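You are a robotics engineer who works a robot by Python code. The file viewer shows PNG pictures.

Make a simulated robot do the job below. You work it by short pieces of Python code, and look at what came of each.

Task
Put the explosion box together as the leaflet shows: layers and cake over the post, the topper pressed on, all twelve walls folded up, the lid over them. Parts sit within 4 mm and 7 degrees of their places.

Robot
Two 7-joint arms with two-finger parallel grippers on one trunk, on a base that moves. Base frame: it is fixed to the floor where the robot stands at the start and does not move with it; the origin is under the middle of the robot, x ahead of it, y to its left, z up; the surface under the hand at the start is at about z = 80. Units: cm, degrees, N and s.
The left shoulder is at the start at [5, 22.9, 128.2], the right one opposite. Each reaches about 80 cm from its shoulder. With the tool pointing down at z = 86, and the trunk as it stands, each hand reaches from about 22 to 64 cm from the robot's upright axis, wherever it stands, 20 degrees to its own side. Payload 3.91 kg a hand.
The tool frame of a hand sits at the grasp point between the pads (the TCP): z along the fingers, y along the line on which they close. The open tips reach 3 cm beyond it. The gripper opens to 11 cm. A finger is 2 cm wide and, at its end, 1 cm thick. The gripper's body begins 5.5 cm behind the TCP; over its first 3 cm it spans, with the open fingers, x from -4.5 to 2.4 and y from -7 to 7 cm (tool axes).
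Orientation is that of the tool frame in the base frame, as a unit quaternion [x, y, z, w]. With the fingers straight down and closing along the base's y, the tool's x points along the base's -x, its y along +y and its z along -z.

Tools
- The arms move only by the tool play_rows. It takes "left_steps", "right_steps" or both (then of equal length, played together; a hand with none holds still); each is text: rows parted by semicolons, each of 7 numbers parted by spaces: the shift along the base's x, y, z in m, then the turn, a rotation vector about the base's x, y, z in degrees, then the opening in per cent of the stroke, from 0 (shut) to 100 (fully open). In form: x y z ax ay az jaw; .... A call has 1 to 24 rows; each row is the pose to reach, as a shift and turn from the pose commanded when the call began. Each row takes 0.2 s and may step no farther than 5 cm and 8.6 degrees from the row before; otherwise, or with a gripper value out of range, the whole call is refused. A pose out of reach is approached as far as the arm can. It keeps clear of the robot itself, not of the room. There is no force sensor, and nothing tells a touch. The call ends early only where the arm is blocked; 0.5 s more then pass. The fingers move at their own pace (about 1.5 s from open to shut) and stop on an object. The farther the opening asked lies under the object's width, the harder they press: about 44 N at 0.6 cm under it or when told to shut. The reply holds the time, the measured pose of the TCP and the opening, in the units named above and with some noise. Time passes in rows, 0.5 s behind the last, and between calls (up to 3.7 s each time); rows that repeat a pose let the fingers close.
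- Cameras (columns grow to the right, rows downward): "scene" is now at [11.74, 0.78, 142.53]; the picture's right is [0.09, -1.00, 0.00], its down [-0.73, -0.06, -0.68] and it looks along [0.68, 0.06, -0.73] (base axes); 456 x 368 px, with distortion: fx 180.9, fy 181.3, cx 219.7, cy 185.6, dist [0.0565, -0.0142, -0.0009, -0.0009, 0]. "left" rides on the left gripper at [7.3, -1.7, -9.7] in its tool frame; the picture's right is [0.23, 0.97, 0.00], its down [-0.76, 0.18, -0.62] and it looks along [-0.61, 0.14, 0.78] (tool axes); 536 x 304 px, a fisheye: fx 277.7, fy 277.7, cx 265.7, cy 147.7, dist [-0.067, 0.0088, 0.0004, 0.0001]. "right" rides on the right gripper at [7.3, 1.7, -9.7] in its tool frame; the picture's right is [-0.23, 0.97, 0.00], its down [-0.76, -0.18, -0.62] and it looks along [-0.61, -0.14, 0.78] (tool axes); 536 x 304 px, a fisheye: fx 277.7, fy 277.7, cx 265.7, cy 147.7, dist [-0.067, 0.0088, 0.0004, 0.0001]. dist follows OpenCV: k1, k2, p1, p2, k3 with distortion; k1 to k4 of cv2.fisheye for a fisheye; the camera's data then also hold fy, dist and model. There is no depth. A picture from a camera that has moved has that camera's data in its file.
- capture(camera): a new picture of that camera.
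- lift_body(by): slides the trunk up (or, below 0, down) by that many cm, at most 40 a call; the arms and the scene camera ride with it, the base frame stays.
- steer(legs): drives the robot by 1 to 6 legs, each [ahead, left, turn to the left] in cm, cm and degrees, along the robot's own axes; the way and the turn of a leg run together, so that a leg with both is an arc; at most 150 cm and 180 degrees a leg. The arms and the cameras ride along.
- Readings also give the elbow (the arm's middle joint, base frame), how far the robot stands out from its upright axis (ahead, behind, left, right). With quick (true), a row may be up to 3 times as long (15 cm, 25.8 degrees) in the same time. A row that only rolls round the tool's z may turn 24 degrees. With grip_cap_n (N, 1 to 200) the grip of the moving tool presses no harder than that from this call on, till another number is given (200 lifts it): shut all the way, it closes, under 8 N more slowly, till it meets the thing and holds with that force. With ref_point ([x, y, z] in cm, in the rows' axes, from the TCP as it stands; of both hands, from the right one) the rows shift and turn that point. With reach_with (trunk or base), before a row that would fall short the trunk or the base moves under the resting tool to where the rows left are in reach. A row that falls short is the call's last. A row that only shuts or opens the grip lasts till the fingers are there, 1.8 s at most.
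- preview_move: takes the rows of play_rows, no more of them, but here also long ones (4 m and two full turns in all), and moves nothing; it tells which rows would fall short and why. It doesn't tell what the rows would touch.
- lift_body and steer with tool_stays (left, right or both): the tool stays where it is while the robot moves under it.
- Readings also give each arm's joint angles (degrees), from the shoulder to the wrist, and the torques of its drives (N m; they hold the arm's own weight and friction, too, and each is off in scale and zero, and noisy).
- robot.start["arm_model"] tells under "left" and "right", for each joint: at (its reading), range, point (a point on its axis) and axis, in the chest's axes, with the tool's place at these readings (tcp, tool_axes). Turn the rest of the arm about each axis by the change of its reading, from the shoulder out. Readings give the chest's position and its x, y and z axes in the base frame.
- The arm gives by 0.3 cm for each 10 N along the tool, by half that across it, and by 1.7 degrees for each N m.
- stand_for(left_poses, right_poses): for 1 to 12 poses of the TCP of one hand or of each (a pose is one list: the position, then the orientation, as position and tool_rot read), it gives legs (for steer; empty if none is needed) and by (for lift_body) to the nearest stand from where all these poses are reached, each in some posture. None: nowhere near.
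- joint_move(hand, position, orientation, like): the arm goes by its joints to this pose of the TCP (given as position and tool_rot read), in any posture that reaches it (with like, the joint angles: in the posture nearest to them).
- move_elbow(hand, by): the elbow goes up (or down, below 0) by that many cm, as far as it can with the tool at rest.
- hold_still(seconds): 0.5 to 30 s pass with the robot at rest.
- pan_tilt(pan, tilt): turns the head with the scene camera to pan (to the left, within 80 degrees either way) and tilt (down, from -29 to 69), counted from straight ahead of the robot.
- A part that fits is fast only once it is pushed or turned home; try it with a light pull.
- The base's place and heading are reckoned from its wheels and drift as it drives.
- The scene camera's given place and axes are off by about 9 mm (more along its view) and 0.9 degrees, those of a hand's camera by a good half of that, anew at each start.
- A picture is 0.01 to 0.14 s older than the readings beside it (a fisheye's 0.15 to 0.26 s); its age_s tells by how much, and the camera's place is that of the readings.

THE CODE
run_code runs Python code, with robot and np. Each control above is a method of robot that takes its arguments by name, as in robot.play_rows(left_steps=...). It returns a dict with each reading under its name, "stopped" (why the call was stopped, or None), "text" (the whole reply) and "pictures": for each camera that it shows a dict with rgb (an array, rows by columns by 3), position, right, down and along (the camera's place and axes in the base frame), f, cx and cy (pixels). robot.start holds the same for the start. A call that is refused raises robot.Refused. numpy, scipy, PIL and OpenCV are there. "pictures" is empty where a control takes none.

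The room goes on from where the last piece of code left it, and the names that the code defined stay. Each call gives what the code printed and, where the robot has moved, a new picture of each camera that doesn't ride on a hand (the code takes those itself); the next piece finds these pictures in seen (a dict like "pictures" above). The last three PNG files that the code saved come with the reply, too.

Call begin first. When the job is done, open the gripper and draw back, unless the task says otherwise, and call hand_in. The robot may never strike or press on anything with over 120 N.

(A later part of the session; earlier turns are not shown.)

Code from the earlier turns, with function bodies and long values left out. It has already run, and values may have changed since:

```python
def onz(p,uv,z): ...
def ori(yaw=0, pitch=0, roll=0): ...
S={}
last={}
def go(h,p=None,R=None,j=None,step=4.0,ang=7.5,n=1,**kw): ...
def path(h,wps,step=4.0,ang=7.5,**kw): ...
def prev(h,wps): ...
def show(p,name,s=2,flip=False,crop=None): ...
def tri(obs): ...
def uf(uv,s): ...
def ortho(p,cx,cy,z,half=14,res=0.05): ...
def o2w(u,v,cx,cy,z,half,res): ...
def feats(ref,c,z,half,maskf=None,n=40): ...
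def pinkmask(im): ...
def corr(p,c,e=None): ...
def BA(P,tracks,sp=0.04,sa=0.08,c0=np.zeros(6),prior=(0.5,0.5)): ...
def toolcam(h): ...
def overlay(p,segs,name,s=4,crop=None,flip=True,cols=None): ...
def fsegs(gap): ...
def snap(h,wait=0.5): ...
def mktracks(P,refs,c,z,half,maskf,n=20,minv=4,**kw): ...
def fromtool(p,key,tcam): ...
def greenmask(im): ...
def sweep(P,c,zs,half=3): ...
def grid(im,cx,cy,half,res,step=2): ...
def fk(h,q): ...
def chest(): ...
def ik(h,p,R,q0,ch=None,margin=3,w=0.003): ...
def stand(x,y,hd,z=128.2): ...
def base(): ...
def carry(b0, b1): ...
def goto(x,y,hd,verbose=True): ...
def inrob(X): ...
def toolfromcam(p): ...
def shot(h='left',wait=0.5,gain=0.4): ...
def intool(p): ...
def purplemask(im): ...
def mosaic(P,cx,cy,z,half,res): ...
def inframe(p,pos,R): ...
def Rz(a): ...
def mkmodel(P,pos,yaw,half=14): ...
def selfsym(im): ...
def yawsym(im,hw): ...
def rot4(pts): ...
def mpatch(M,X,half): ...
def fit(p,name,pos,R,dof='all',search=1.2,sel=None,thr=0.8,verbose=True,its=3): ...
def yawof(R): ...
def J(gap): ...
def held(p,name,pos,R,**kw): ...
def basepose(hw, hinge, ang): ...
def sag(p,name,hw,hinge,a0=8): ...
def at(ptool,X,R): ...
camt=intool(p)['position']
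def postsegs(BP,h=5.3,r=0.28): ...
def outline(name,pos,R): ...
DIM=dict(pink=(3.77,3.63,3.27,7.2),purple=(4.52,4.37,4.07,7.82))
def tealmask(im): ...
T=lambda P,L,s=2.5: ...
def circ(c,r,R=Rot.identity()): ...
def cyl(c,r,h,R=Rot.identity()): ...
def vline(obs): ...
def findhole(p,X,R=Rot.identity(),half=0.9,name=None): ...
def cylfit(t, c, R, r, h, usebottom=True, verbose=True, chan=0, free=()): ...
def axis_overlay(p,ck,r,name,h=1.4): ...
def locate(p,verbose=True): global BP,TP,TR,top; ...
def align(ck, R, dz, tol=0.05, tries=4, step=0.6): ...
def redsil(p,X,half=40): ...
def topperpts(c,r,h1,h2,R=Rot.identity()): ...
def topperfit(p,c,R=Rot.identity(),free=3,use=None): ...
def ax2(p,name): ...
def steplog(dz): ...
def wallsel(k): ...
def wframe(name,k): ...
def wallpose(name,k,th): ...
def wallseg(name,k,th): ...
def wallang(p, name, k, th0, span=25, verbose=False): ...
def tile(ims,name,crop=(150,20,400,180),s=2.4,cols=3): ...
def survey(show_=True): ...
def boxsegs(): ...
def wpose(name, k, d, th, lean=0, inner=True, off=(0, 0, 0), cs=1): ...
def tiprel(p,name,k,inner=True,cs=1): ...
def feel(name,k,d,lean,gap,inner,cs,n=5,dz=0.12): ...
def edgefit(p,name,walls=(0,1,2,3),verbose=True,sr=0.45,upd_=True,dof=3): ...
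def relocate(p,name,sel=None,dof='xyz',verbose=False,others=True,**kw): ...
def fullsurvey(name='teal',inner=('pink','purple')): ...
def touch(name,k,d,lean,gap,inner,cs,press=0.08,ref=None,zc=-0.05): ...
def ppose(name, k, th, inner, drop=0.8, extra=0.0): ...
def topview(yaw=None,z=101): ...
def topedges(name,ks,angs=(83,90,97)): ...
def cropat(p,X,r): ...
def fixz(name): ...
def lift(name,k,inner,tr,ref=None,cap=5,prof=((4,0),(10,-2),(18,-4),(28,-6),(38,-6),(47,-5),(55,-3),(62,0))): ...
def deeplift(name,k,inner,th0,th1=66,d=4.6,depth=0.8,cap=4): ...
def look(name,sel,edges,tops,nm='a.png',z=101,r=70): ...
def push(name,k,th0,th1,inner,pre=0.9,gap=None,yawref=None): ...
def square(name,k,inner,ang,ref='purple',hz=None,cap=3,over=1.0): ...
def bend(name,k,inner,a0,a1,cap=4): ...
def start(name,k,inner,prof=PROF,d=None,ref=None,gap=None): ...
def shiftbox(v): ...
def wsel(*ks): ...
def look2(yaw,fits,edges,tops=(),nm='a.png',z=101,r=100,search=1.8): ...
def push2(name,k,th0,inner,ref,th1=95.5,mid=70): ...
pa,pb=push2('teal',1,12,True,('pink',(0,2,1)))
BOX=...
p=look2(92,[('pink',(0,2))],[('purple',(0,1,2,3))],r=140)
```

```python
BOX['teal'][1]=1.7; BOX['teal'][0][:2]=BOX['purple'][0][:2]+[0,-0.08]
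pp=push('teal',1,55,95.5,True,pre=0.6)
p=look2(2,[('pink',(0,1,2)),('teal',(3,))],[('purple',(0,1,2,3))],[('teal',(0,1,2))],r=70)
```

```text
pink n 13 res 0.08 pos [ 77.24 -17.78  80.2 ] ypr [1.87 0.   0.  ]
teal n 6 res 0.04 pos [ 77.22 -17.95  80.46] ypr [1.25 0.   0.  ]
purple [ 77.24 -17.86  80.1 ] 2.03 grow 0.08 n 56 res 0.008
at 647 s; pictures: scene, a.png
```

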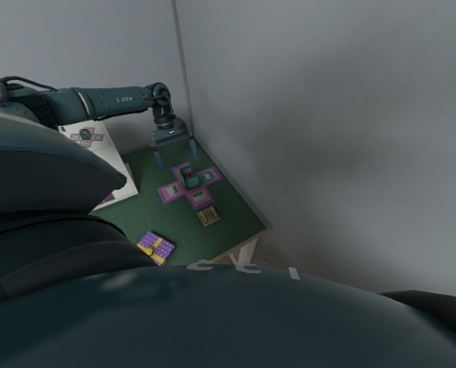

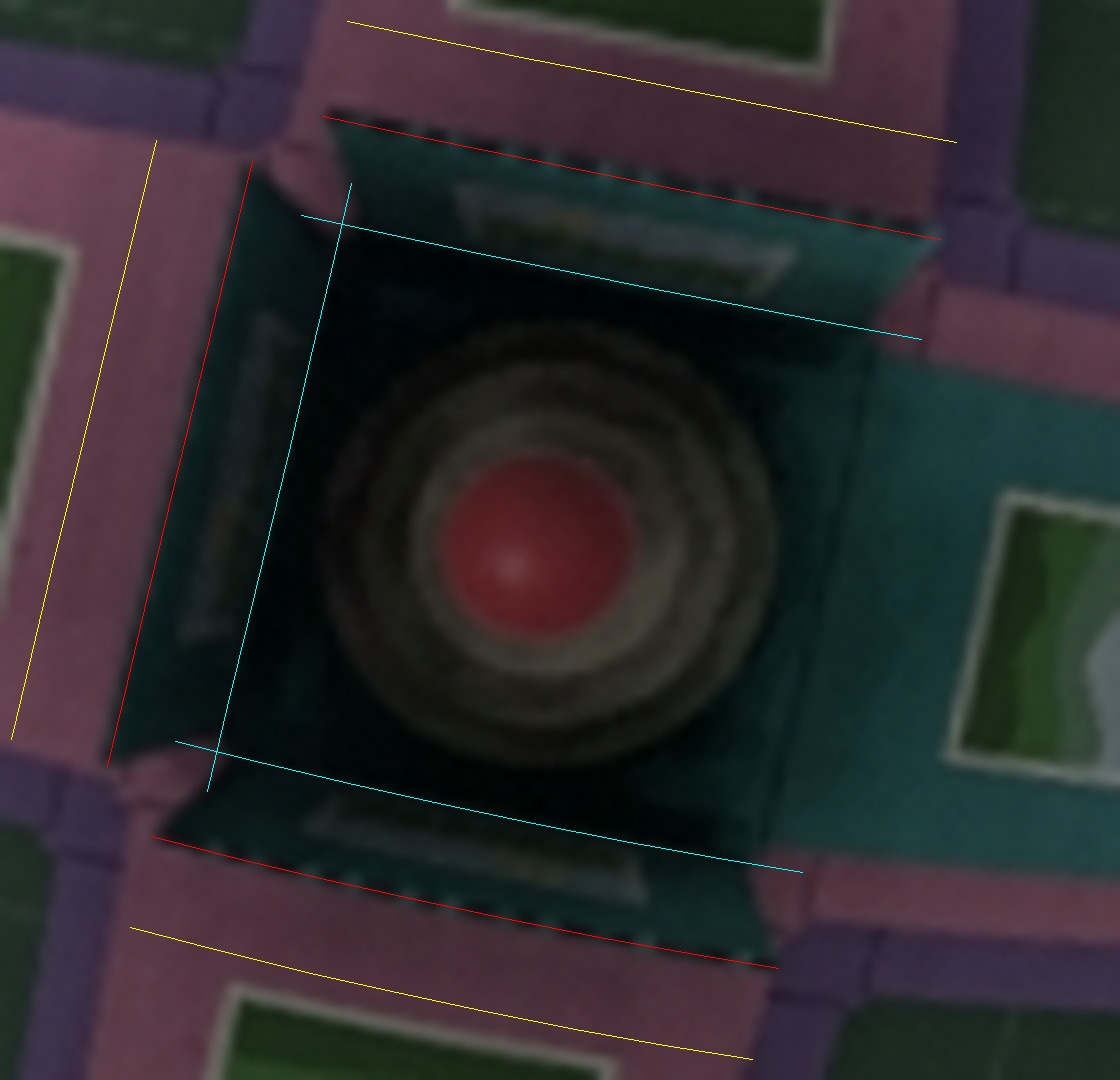

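```python
for nm,dd in (('teal',4.2),('pink',4.8),('purple',5.4)):
    P_,R_=wpose(nm,3,dd,0,0,True)
    q,e,pts=ik('left',P_,R_,[75,70,-95,90,-95,70,-150]); print(nm,P_,round(e,2),q.round(0),pts[3],pts[5])
    q,e,pts=ik('left',P_,R_,[75,70,-95,90,-95,70,160]); print(nm,P_,round(e,2),q.round(0),pts[3],pts[5])
P_,R_=wpose('teal',3,4.2,0,0,True); P2,R2=ppose('teal',3,95.5,True)
prev('left',[([76,-22,97],ori(-30,0)),(P_+[0,0,10],R_),(P_,R_),(P2,R2)])
print(last['left_joint angles'])
```

```text
teal [ 77.4  -26.12  83.3 ] 3.45 [  93.   51. -132.   85.  -90.   50. -169.] [ 73.05  -2.07 121.25] [ 73.96 -25.35 102.25]
teal [ 77.4  -26.12  83.3 ] 0.01 [  39.   48.  -44.   76. -121.   85.  169.] [ 69.41   2.65 105.79] [ 77.41 -26.13 102.3 ]
pink [ 77.55 -27.34  83.2 ] 3.56 [  90.   50. -129.   82.  -90.   51. -169.] [ 72.86  -2.73 120.58] [ 74.02 -26.5  102.19]
pink [ 77.55 -27.34  83.2 ] 0.01 [  41.   47.  -46.   73. -121.   85.  169.] [ 69.25   1.32 105.8 ] [ 77.56 -27.35 102.2 ]
purple [ 77.62 -28.77  83.1 ] 3.78 [  89.   49. -126.   80.  -90.   52. -169.] [ 72.58  -3.63 119.99] [ 73.89 -27.79 102.13]
purple [ 77.62 -28.77  83.1 ] 0.01 [  45.   45.  -49.   69. -120.   84.  169.] [ 69.25  -0.21 106.24] [ 77.63 -28.78 102.1 ]
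left hand would fall short: row 2, 3, 4 (row 2: joint 7 at its end (1 is at the shoulder); short by 0.9 cm and 9.0 degrees; another posture of the arm reaches the last pose; with reach_with the robot looks for a place from which the rows are in reach)
[64.1, 72.9, -77.6, 76.4, -73.9, 85.2, -115.8]
at 647 s; pictures: scene
```

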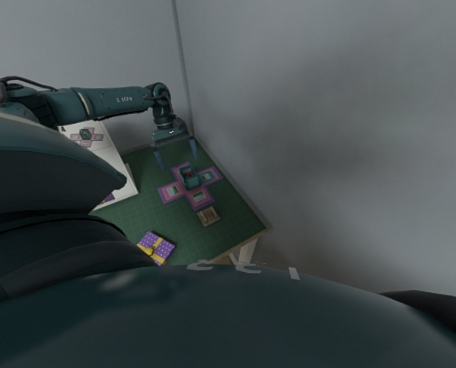

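```python
import inspect
print(BOX,DIM)
p=shot()
show(p,'a.png',2)
```

```text
{'teal': [array([ 77.22, -17.95,  80.3 ]), np.float64(1.2528387774972076)], 'pink': [array([ 77.24, -17.78,  80.2 ]), np.float64(1.8740843435010544)], 'purple': [array([ 77.24, -17.86,  80.1 ]), np.float64(2.0348922972012775)]} {'pink': (3.77, 3.63, 3.27, 7.2), 'purple': (4.52, 4.37, 4.07, 7.82), 'teal': (2.97, 2.82, 2.5, 6.6)}
at 647 s; pictures: scene, a.png
```

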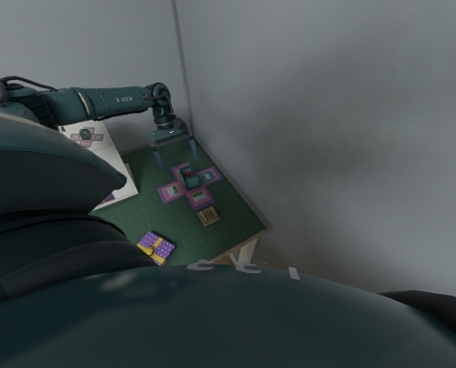

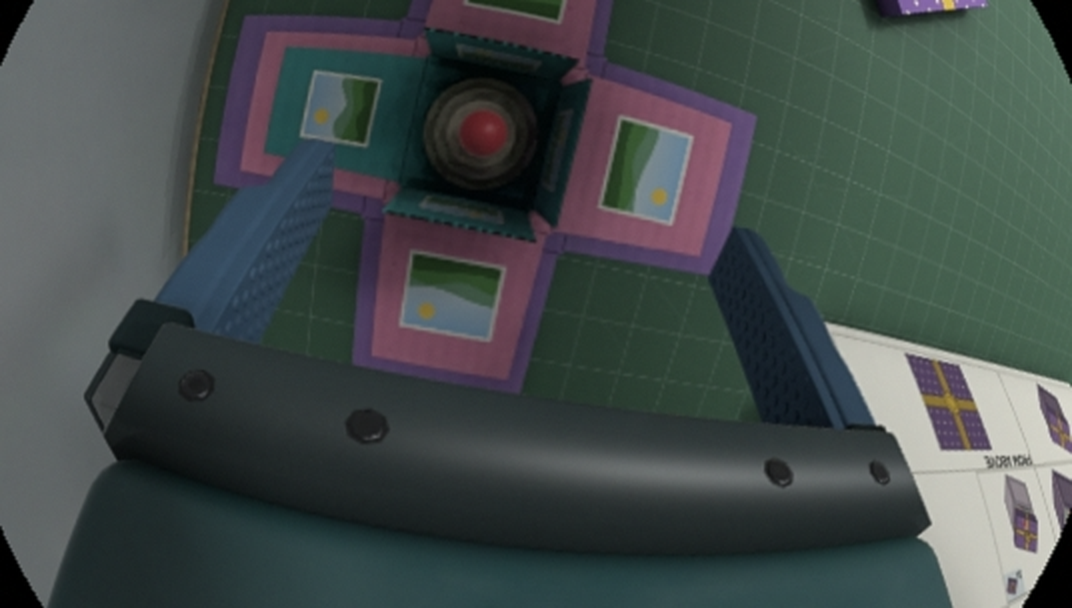

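```python
c=BOX['purple'][0]; R_=ori(2,0)
go('left',at(np.array([0,0,3.]),[c[0],c[1],90.0],R_),R_,J(2.7),verbose=False); go('left',n=3,verbose=False)
p=shot(); relocate(p,'pink',wsel(0,1,2),verbose=True)
print(BOX, p['est'][0], last['left_joint angles'] if 'left_joint angles' in last else [k for k in last])
c=BOX['purple'][0]
o=boxsegs(); overlay(p,o,'a.png',2)
```

```text
pink n 10 res 0.11 pos [ 77.22 -17.84  80.29] ypr [1.78 0.   0.  ]
{'teal': [array([ 77.2 , -18.01,  80.39]), np.float64(1.1630433776691156)], 'pink': [array([ 77.22, -17.84,  80.29]), np.float64(1.7842889436729623)], 'purple': [array([ 77.22, -17.93,  80.19]), np.float64(1.9450968973731855)]} [ 77.2  -17.79  93.02] [65.9, 76.2, -79.3, 99.8, -97.9, 78.2, -92.1]
at 651 s; pictures: scene, a.png
```

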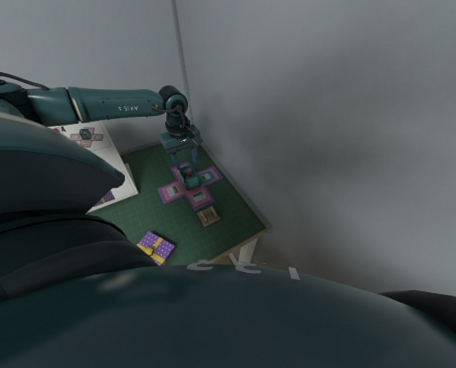

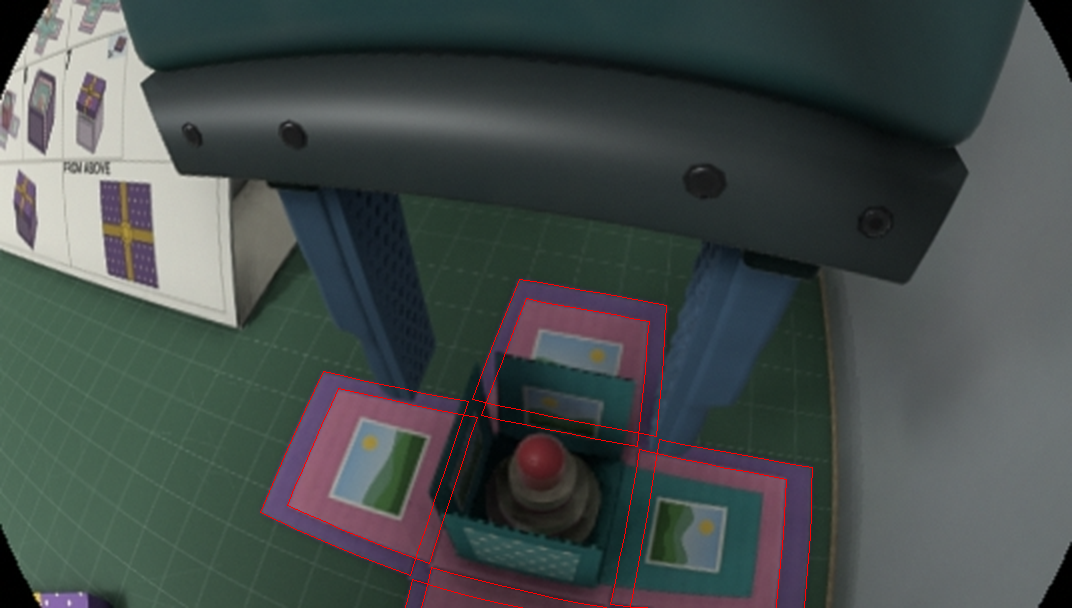

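```python
print(last['left_finger_gap'])
go('left',j=J(2.6),grip_cap_n=15,verbose=False); go('left',n=2,verbose=False)
print(last['left_finger_gap'])
c=BOX['purple'][0]
go('left',at(np.array([0,0,3.]),[c[0],c[1]+0.03,87.6],R_),R_,step=1.2,verbose=False); go('left',n=2,verbose=False)
p=shot(); print(p['est'][0]); relocate(p,'pink',wsel(0,1,2),verbose=True)
try: tp=topperfit(p,np.r_[c[:2],84.5],free=2)
except Exception as e: print(e)
show(p,'a.png',2,flip=True)
```

```text
6.36
2.64
[ 77.19 -17.93  90.52]
pink n 7 res 0.07 pos [ 77.26 -17.87  80.25] ypr [1.88 0.   0.  ]
topper [ 77.31 -17.91  84.5 ] res 0.35
at 655 s; pictures: scene, a.png
```

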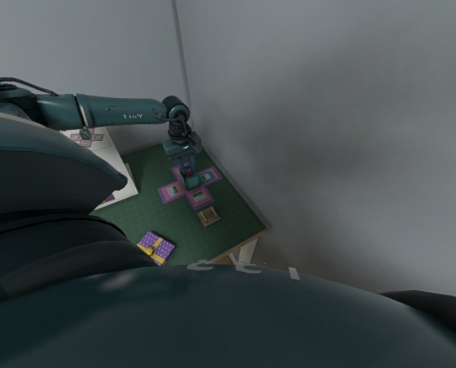

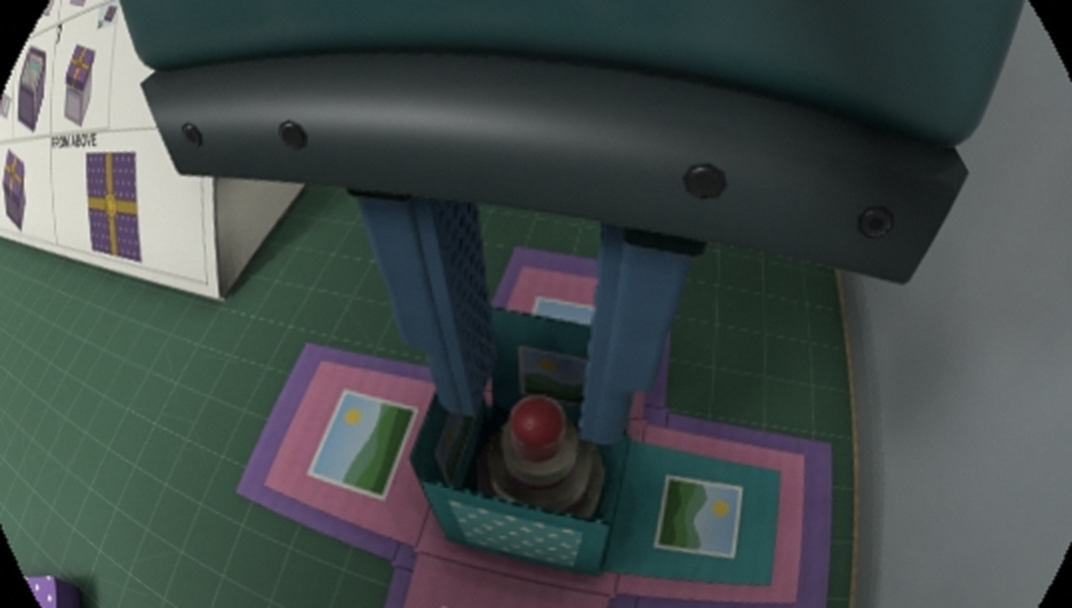

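```python
P0=at(np.array([0,0,3.]),[77.27,-17.91,84.9],R_)
go('left',P0,R_,step=0.8,verbose=False); go('left',n=2,verbose=False)
go('left',j=J(0.8),verbose=False); print('gap',last['left_finger_gap'])
p1=shot(gain=0)
D=np.array([-0.3,6.4,0])
path('left',[(P0+[0,0,0.35],R_,None),(P0+[0,0,0.35]+D,R_,None),(P0+D+[0,0,0.0],R_,None)],step=0.8,verbose=False)
p2=shot(gain=0); shiftbox(D); relocate(p2,'pink',wsel(0,1,2),verbose=True)
go('left',j=J(2.6),verbose=False)
go('left',S['left']['p']+[0,0,4],step=1,verbose=False)
p3=shot()
tile([p1,p2,p3],'b.png',crop=(150,0,400,180))
p=look2(2,[('pink',(0,1,2)),('teal',(3,))],[('purple',(0,1,2,3))],tops=[('teal',(0,1,2))])
print(BOX)
```

```text
gap 1.55
pink n 5 res 0.08 pos [ 76.89 -11.42  80.37] ypr [2.15 0.   0.  ]
pink n 13 res 0.09 pos [ 76.84 -11.41  80.22] ypr [1.69 0.   0.  ]
teal n 6 res 0.03 pos [ 76.82 -11.58  80.46] ypr [1.12 0.   0.  ]
purple [ 76.84 -11.49  80.12] 1.93 grow 0.08 n 57 res 0.008
{'teal': [array([ 76.82, -11.58,  80.32]), np.float64(1.1241919782264402)], 'pink': [array([ 76.84, -11.41,  80.22]), np.float64(1.6940584520543556)], 'purple': [array([ 76.84, -11.49,  80.12]), np.float64(1.9324382340692423)]}
at 667 s; pictures: scene, b.png, a.png
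```

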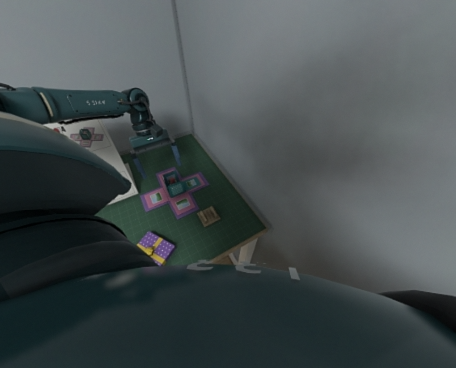

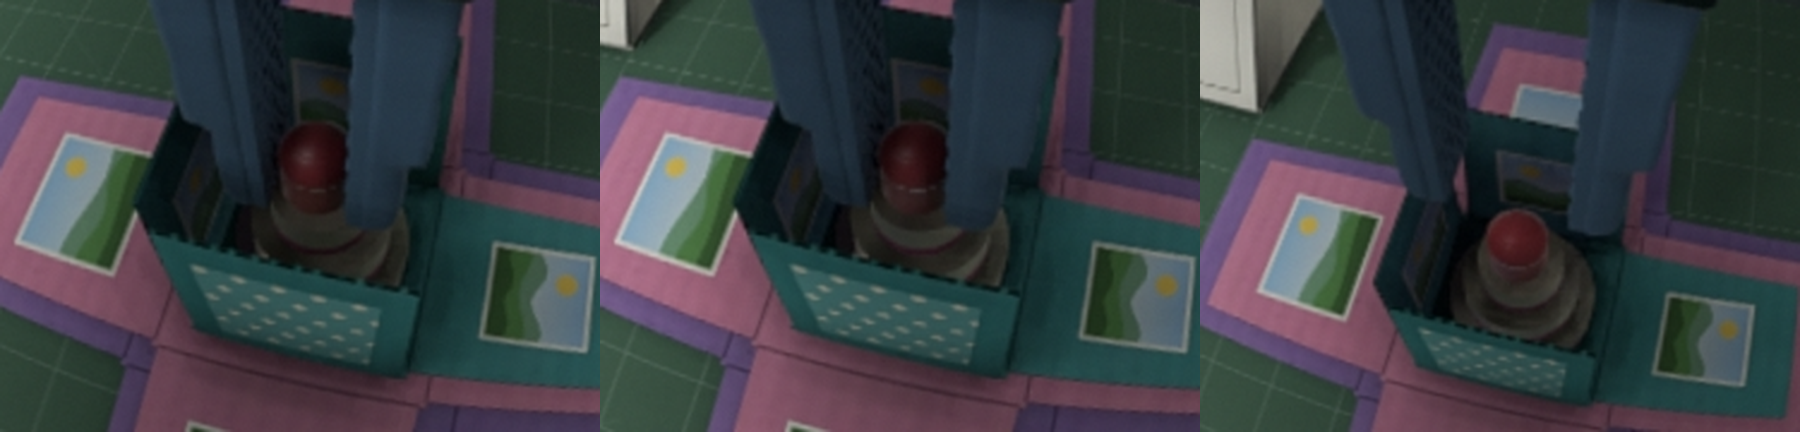

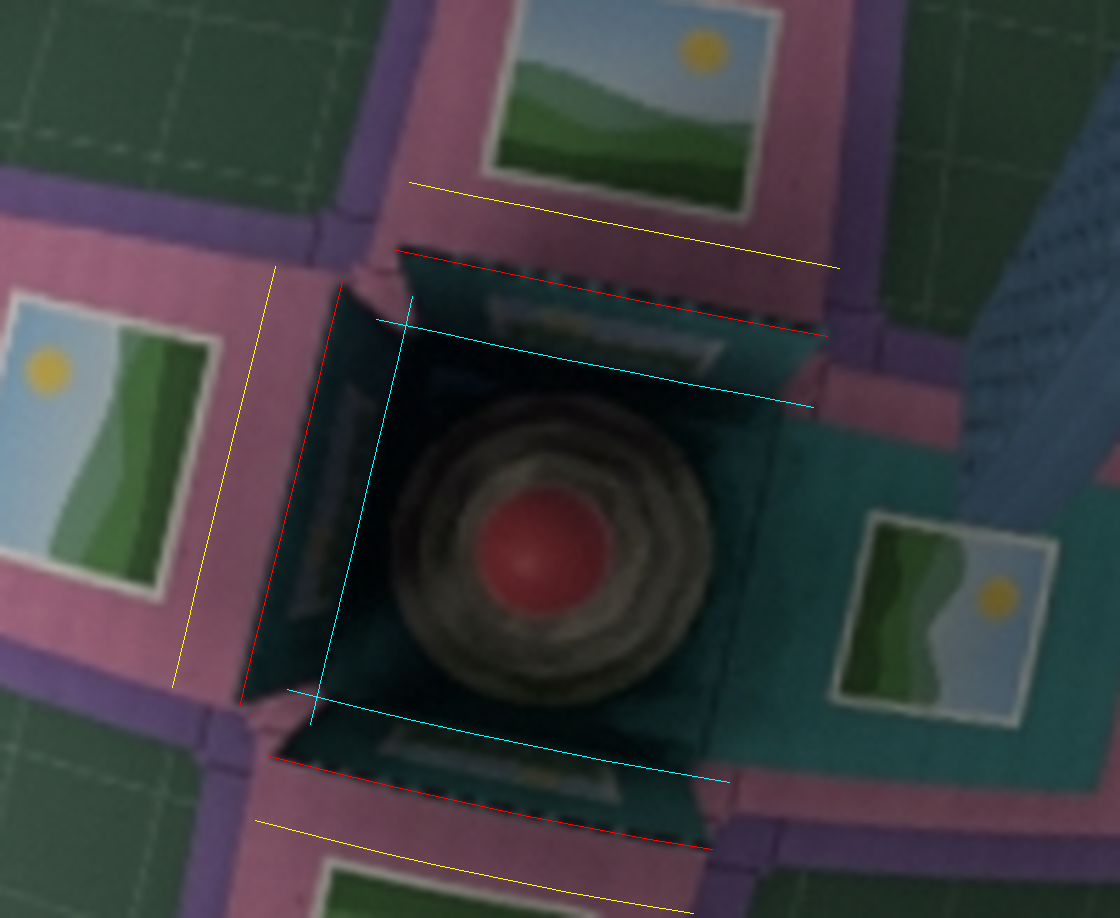

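```python
prev('left',[wpose('teal',3,4.2,0,0,False,(0,0,8)),wpose('teal',3,4.2,0,0,False),wpose('teal',3,4.2,40,-6,False),ppose('teal',3,20,False,2,0.9)])
go('left',*wpose('teal',3,4.2,0,0,False,(0,0,10)),J(6.0),verbose=False); go('left',n=3,verbose=False)
p=shot(); relocate(p,'teal',wsel(3),verbose=True); print(last['left_joint angles'])
overlay(p,boxsegs(),'a.png',2)
```

```text
every row is in reach
teal n 6 res 0.04 pos [ 76.97 -11.65  80.41] ypr [1.15 0.   0.  ]
[66.0, 72.5, -78.0, 97.0, -98.2, 79.9, -2.0]
at 672 s; pictures: scene, a.png
```

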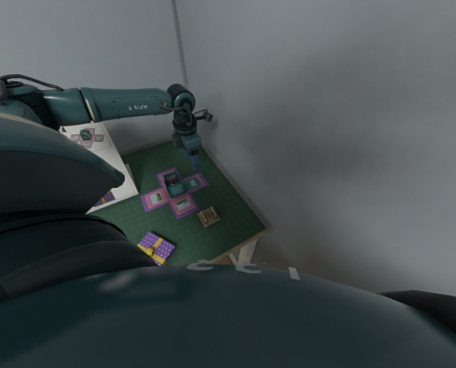

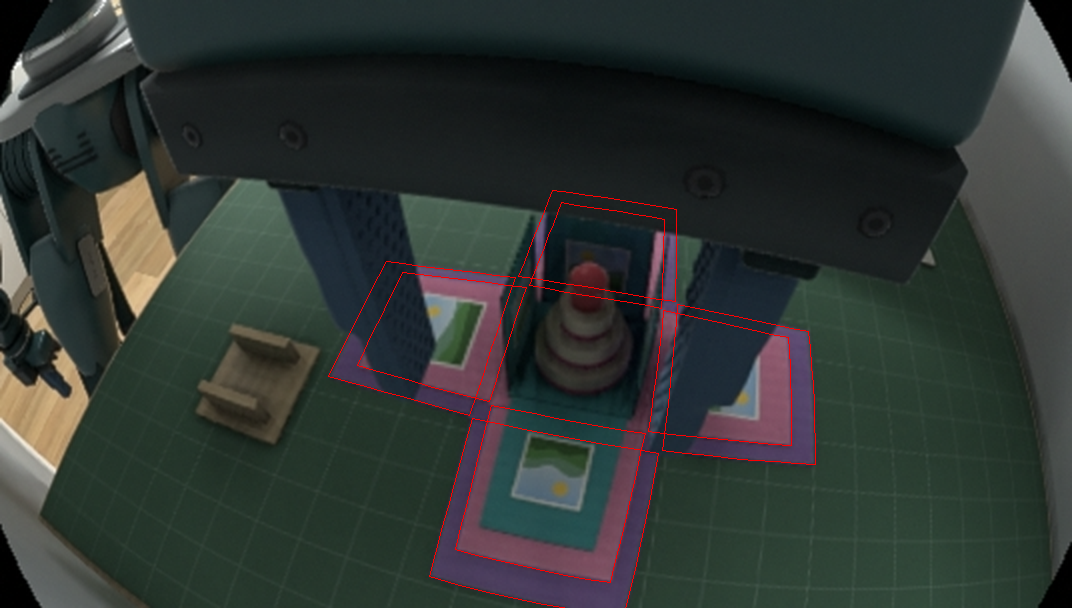

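```python
PL=((4,0),(10,-2),(18,-4),(28,-6),(38,-6),(47,-5),(55,-3),(62,0))
p=start('teal',3,False,prof=PL)
p=look2(2,[('pink',(0,1,2))],[('purple',(0,1,2))],tops=[('teal',(0,1,2))],search=2.5,r=140)
print(wallang(p,'teal',3,35,30)); print(BOX)
```

```text
touch [ 3.99  0.13 -0.09] dtq [ 0.07  0.56  0.11 -0.05]
gap 5.15 4.17 width 5.25
SLIPPED
pink n 13 res 0.1 pos [76.87 -9.67 80.19] ypr [1.77 0.   0.  ]
purple [76.86 -9.79 80.09] 2.02 grow 0.07 n 34 res 0.007
[ 0.95 19.    0.    0.16]
{'teal': [array([76.86, -9.84, 80.29]), np.float64(1.1975442131517597)], 'pink': [array([76.87, -9.67, 80.19]), np.float64(1.767410686979675)], 'purple': [array([76.86, -9.79, 80.09]), np.float64(2.016268641559675)]}
at 689 s; pictures: scene, b.png, a.png
```

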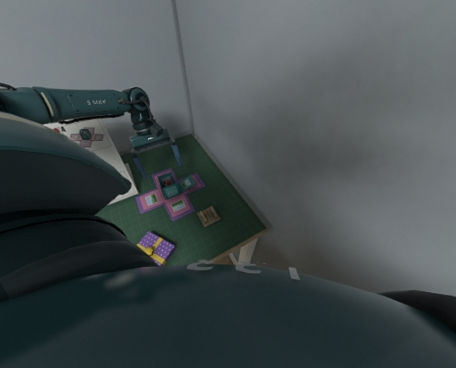

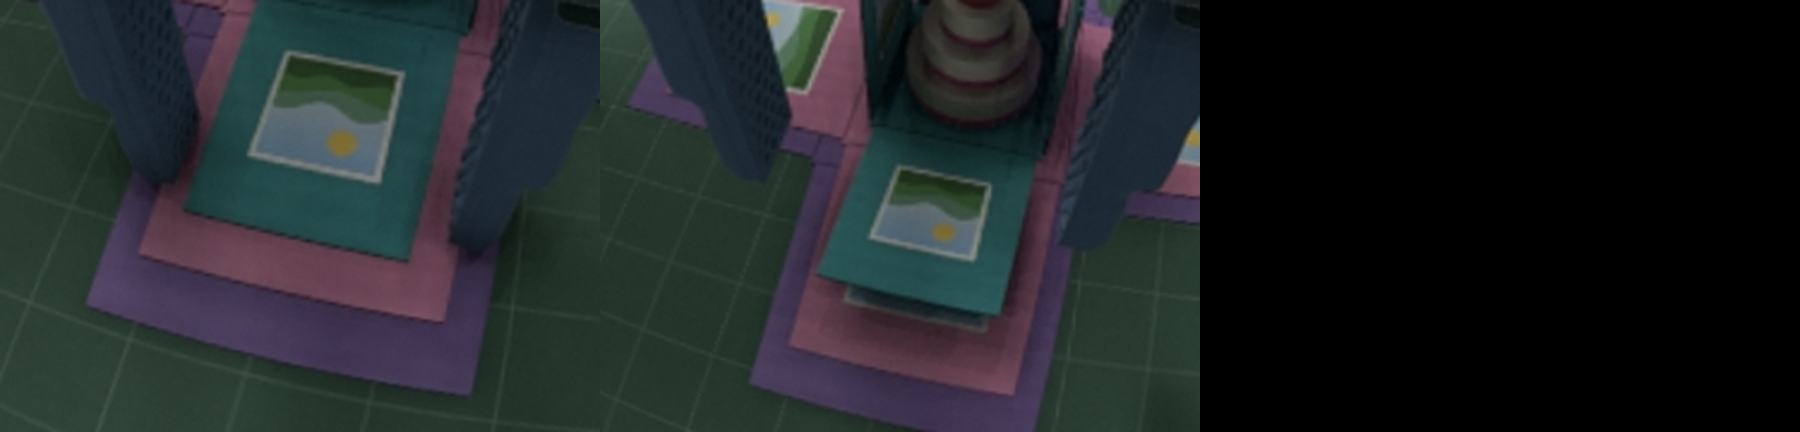

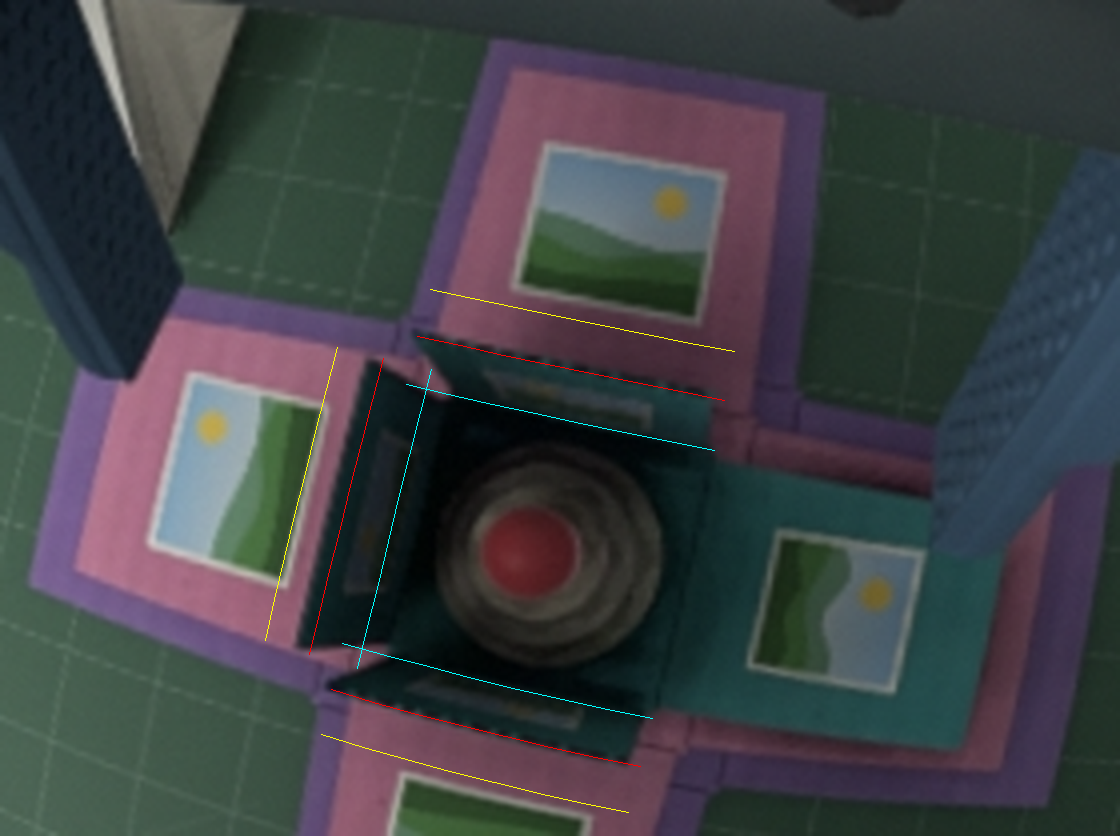

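```python
BOX['teal'][0][1]+=0.14
go('left',grip_cap_n=30,verbose=False)
pp=push('teal',3,19,70,False)
show(pp,'b.png',2,flip=True)
p=look2(2,[('pink',(0,1,2))],[('purple',(0,1,2))],tops=[('teal',(0,1,2))],search=2.5,r=140)
print(wallang(p,'teal',3,50,30)); print(BOX)
```

```text
pink n 13 res 0.1 pos [76.86 -9.29 80.17] ypr [1.89 0.   0.  ]
purple [76.84 -9.39 80.07] 2.0 grow 0.07 n 36 res 0.011
[ 0.79 68.   -0.04  0.08]
{'teal': [array([76.85, -9.31, 80.27]), np.float64(1.3225683010077547)], 'pink': [array([76.86, -9.29, 80.17]), np.float64(1.89243477483567)], 'purple': [array([76.84, -9.39, 80.07]), np.float64(2.0022496361904008)]}
at 709 s; pictures: scene, b.png, a.png
```

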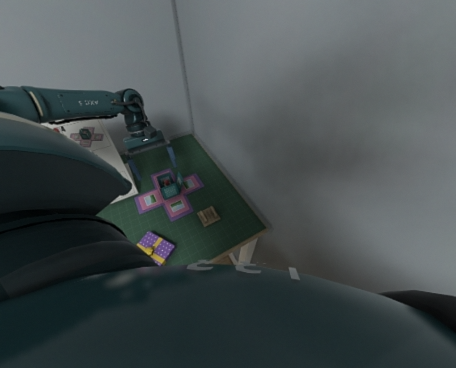

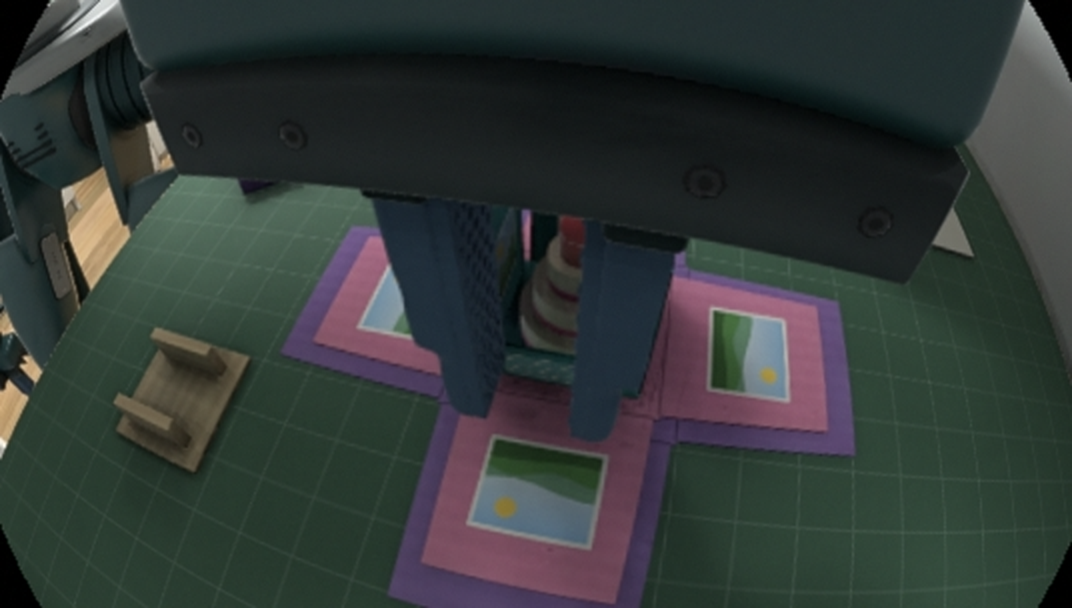

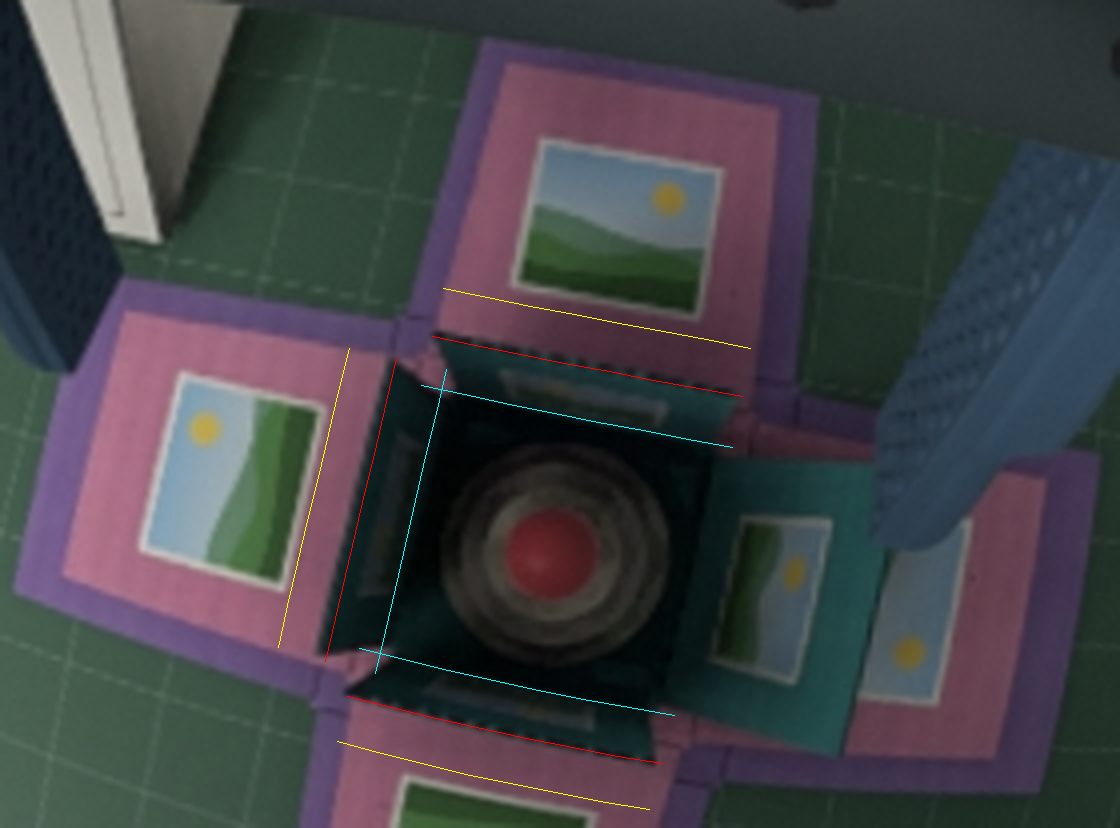

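```python
def angs(p,name,k,aa,r=140,nm='a.png'):
    o=[wallseg(name,k,a) for a in aa]; overlay(p,o,nm,560/r,crop=cropat(p,BOX['teal'][0],r),cols=['yellow','red','cyan','white','orange'][:len(aa)])
angs(p,'teal',3,(50,60,70))
```

```text
at 709 s; pictures: a.png
```

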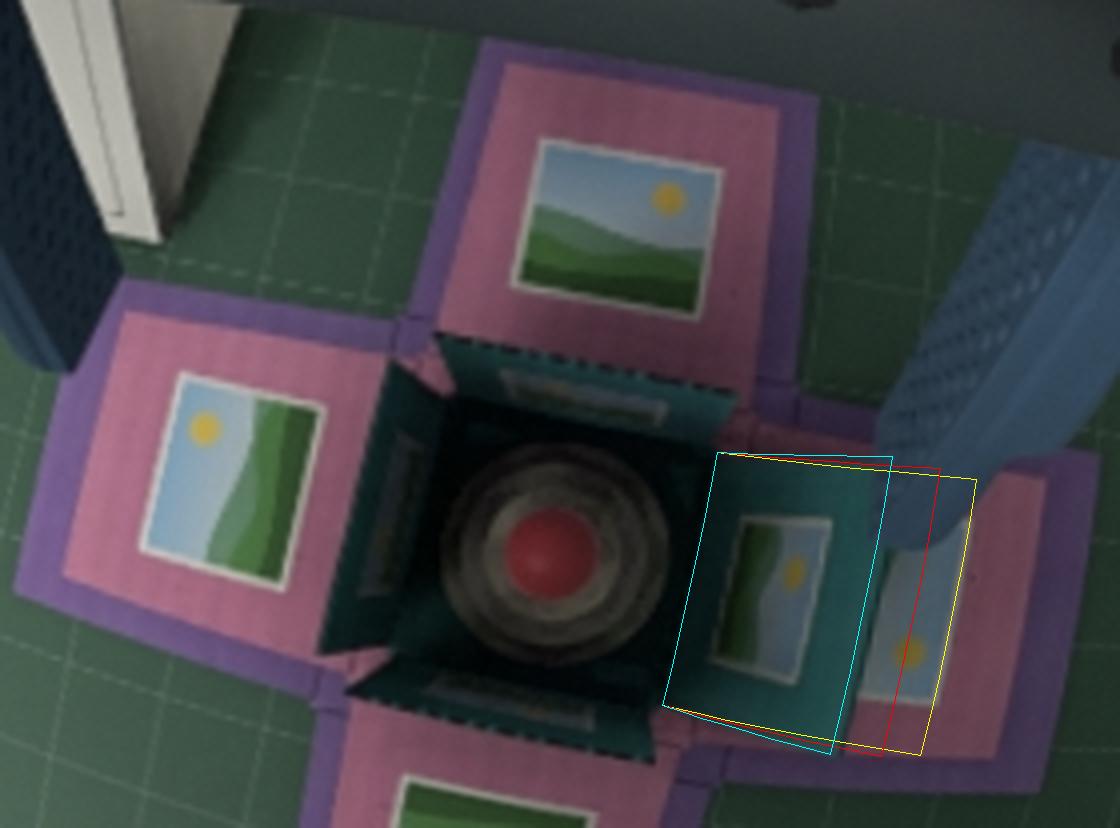

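```python
BOX['teal'][0][1]+=0.04
pp=push('teal',3,68,95.5,False,pre=0.6)
p=look2(2,[('pink',(0,1,2,3))],[('purple',(0,1,2,3))],tops=[('teal',(0,1,2,3))],r=100)
print(BOX)
```

```text
pink n 19 res 0.1 pos [76.89 -9.29 80.21] ypr [1.84 0.   0.  ]
purple [76.87 -9.4  80.11] 1.96 grow 0.08 n 56 res 0.008
{'teal': [array([76.87, -9.28, 80.31]), np.float64(1.274786700180703)], 'pink': [array([76.89, -9.29, 80.21]), np.float64(1.8446531740086183)], 'purple': [array([76.87, -9.4 , 80.11]), np.float64(1.9630487650341402)]}
at 724 s; pictures: scene, a.png
```

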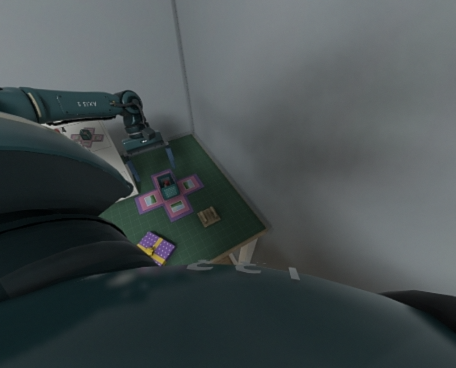

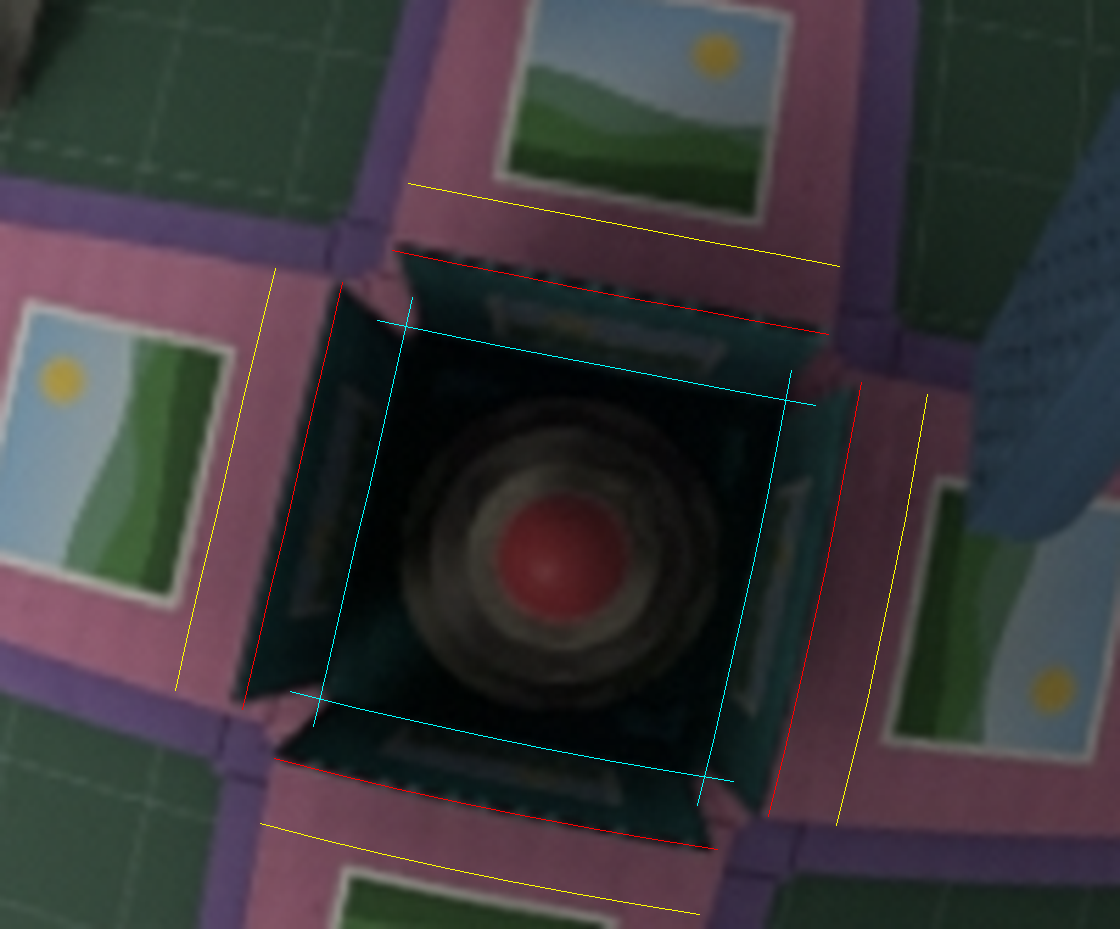

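```python
R_=ori(2,-10); P_=at(camt,[63,-2,106],R_); prev('left',[(P_,R_)])
go('left',P_,R_,100,verbose=False); go('left',n=3,verbose=False)
pL1=shot(); print(last['left_joint angles']); show(pL1,'a.png',2,flip=True)
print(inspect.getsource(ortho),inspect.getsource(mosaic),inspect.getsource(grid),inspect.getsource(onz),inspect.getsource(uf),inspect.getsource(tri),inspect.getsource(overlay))
```

```text
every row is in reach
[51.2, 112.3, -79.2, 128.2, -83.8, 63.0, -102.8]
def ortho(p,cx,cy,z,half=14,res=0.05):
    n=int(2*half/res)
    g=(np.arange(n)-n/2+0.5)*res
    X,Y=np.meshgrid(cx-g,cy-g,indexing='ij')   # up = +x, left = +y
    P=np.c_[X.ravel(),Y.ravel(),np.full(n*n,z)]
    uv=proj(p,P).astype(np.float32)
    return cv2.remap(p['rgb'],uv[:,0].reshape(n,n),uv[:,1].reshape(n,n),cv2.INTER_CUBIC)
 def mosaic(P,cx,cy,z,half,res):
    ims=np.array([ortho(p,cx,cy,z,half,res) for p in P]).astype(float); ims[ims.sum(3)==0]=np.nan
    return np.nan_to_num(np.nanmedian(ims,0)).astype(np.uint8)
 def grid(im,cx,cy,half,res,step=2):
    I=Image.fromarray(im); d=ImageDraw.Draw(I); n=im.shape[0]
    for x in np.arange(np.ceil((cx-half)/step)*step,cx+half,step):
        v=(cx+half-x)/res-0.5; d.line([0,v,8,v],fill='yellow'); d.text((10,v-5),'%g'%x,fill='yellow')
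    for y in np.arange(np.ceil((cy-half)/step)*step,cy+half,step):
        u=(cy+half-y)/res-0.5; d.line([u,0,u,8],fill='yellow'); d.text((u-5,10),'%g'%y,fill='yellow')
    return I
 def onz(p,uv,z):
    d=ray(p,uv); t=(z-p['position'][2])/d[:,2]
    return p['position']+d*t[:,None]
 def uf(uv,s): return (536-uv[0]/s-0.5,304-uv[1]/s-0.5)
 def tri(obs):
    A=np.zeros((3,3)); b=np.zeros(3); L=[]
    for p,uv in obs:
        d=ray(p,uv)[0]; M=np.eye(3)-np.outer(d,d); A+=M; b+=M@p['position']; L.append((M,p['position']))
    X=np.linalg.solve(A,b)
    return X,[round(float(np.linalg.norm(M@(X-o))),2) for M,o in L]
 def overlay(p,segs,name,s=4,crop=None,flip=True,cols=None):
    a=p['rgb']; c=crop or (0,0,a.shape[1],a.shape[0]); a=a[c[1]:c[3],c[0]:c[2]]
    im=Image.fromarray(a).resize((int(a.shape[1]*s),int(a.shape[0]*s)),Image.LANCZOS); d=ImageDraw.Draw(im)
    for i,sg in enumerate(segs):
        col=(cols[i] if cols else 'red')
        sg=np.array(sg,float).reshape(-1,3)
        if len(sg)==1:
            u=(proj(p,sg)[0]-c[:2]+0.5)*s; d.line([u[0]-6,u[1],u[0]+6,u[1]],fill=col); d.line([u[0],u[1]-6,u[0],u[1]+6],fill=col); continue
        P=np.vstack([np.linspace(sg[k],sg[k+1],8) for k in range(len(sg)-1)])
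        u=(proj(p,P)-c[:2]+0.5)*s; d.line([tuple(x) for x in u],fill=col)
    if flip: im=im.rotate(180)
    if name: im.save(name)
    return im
at 727 s; pictures: scene, a.png
```

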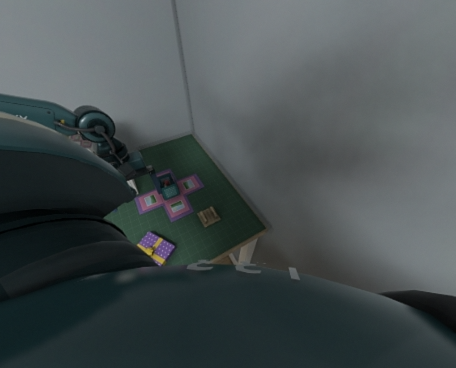

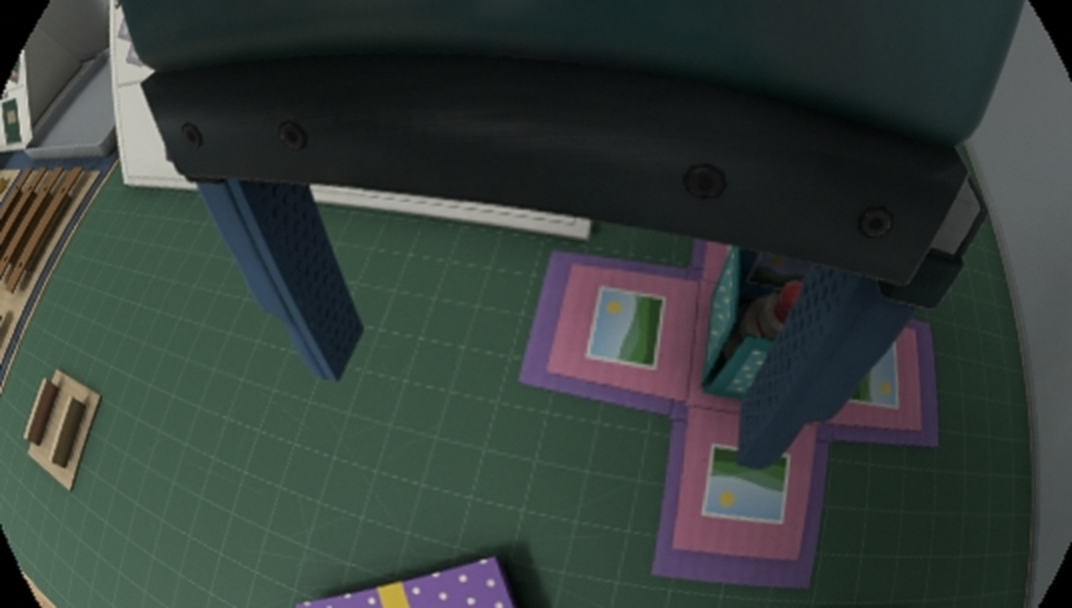

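```python
print('lid corner',onz(pL1,uf((496,558),2),82.2),onz(pL1,uf((300,604),2),82.2),onz(pL1,uf((514,606),2),82.2),'leaflet',onz(pL1,uf((590,238),2),80))
prev('left',[wpose('pink',0,4.8,0,0,True,(0,0,12)),wpose('pink',0,4.8,0,0,True),wpose('pink',0,4.8,40,-6,True),ppose('pink',0,20,True,2,0.9)])
go('left',*wpose('pink',0,4.8,0,0,True,(0,0,13)),J(7.6),verbose=False); go('left',n=3,verbose=False)
p=shot(); relocate(p,'pink',wsel(0,1,3),verbose=True); print(last['left_joint angles'],last['left_finger_gap'])
overlay(p,boxsegs(),'a.png',2)
```

```text
lid corner [[63.49  1.15 82.2 ]] [[58.15  9.18 82.2 ]] [[61.6  -0.15 82.2 ]] leaflet [[81.95  1.16 80.  ]]
every row is in reach
pink n 5 res 0.07 pos [77.05 -9.29 80.09] ypr [1.89 0.   0.  ]
[54.0, 87.4, -64.5, 89.6, -91.5, 79.6, -114.0] 7.63
at 730 s; pictures: scene, a.png
```

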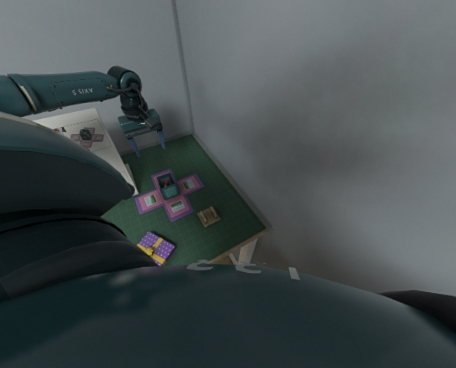

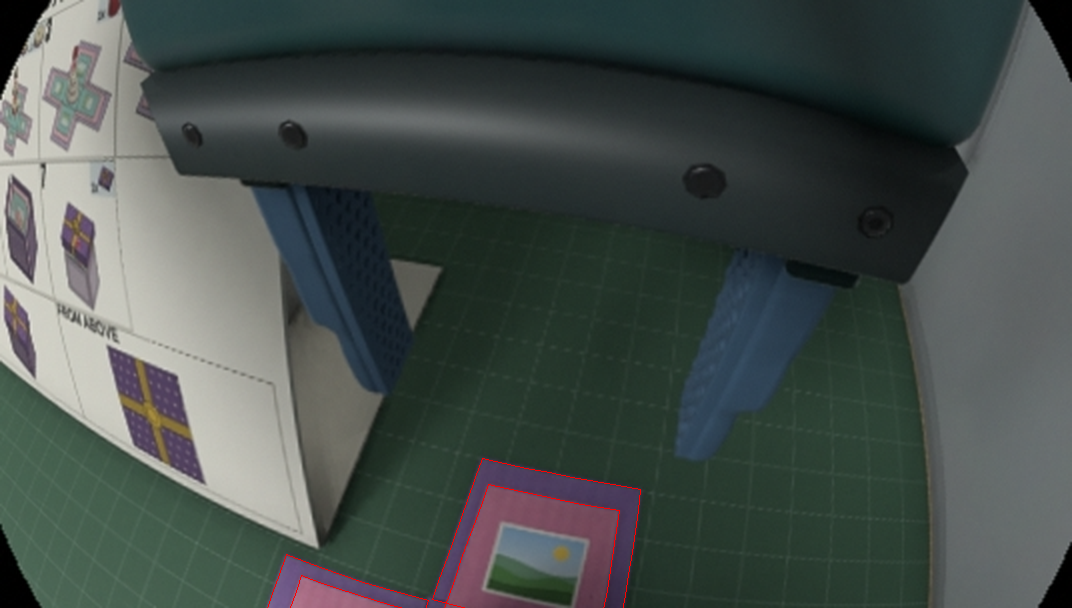

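```python
p=start('pink',0,True,prof=PL)
p=look2(2,[('pink',(1,2,3))],[('purple',(1,2,3))],tops=[('teal',(0,1,2,3))],search=2.5,r=140)
print(wallang(p,'pink',0,35,34)); print(BOX)
```

```text
touch [ 4.74 -0.16 -0.02] dtq [-0.67 -0.22 -0.57  0.18]
gap 6.68 5.87 width 6.79
SLIPPED
pink n 12 res 0.1 pos [76.14 -9.51 80.23] ypr [2.01 0.   0.  ]
purple [76.25 -9.52 80.13] 2.06 grow 0.07 n 37 res 0.007
[ 0.92 11.   -0.04 -0.04]
{'teal': [array([76.12, -9.5 , 80.33]), np.float64(1.44243502989459)], 'pink': [array([76.14, -9.51, 80.23]), np.float64(2.0123015037225054)], 'purple': [array([76.25, -9.52, 80.13]), np.float64(2.0563509560012685)]}
at 745 s; pictures: scene, b.png, a.png
```

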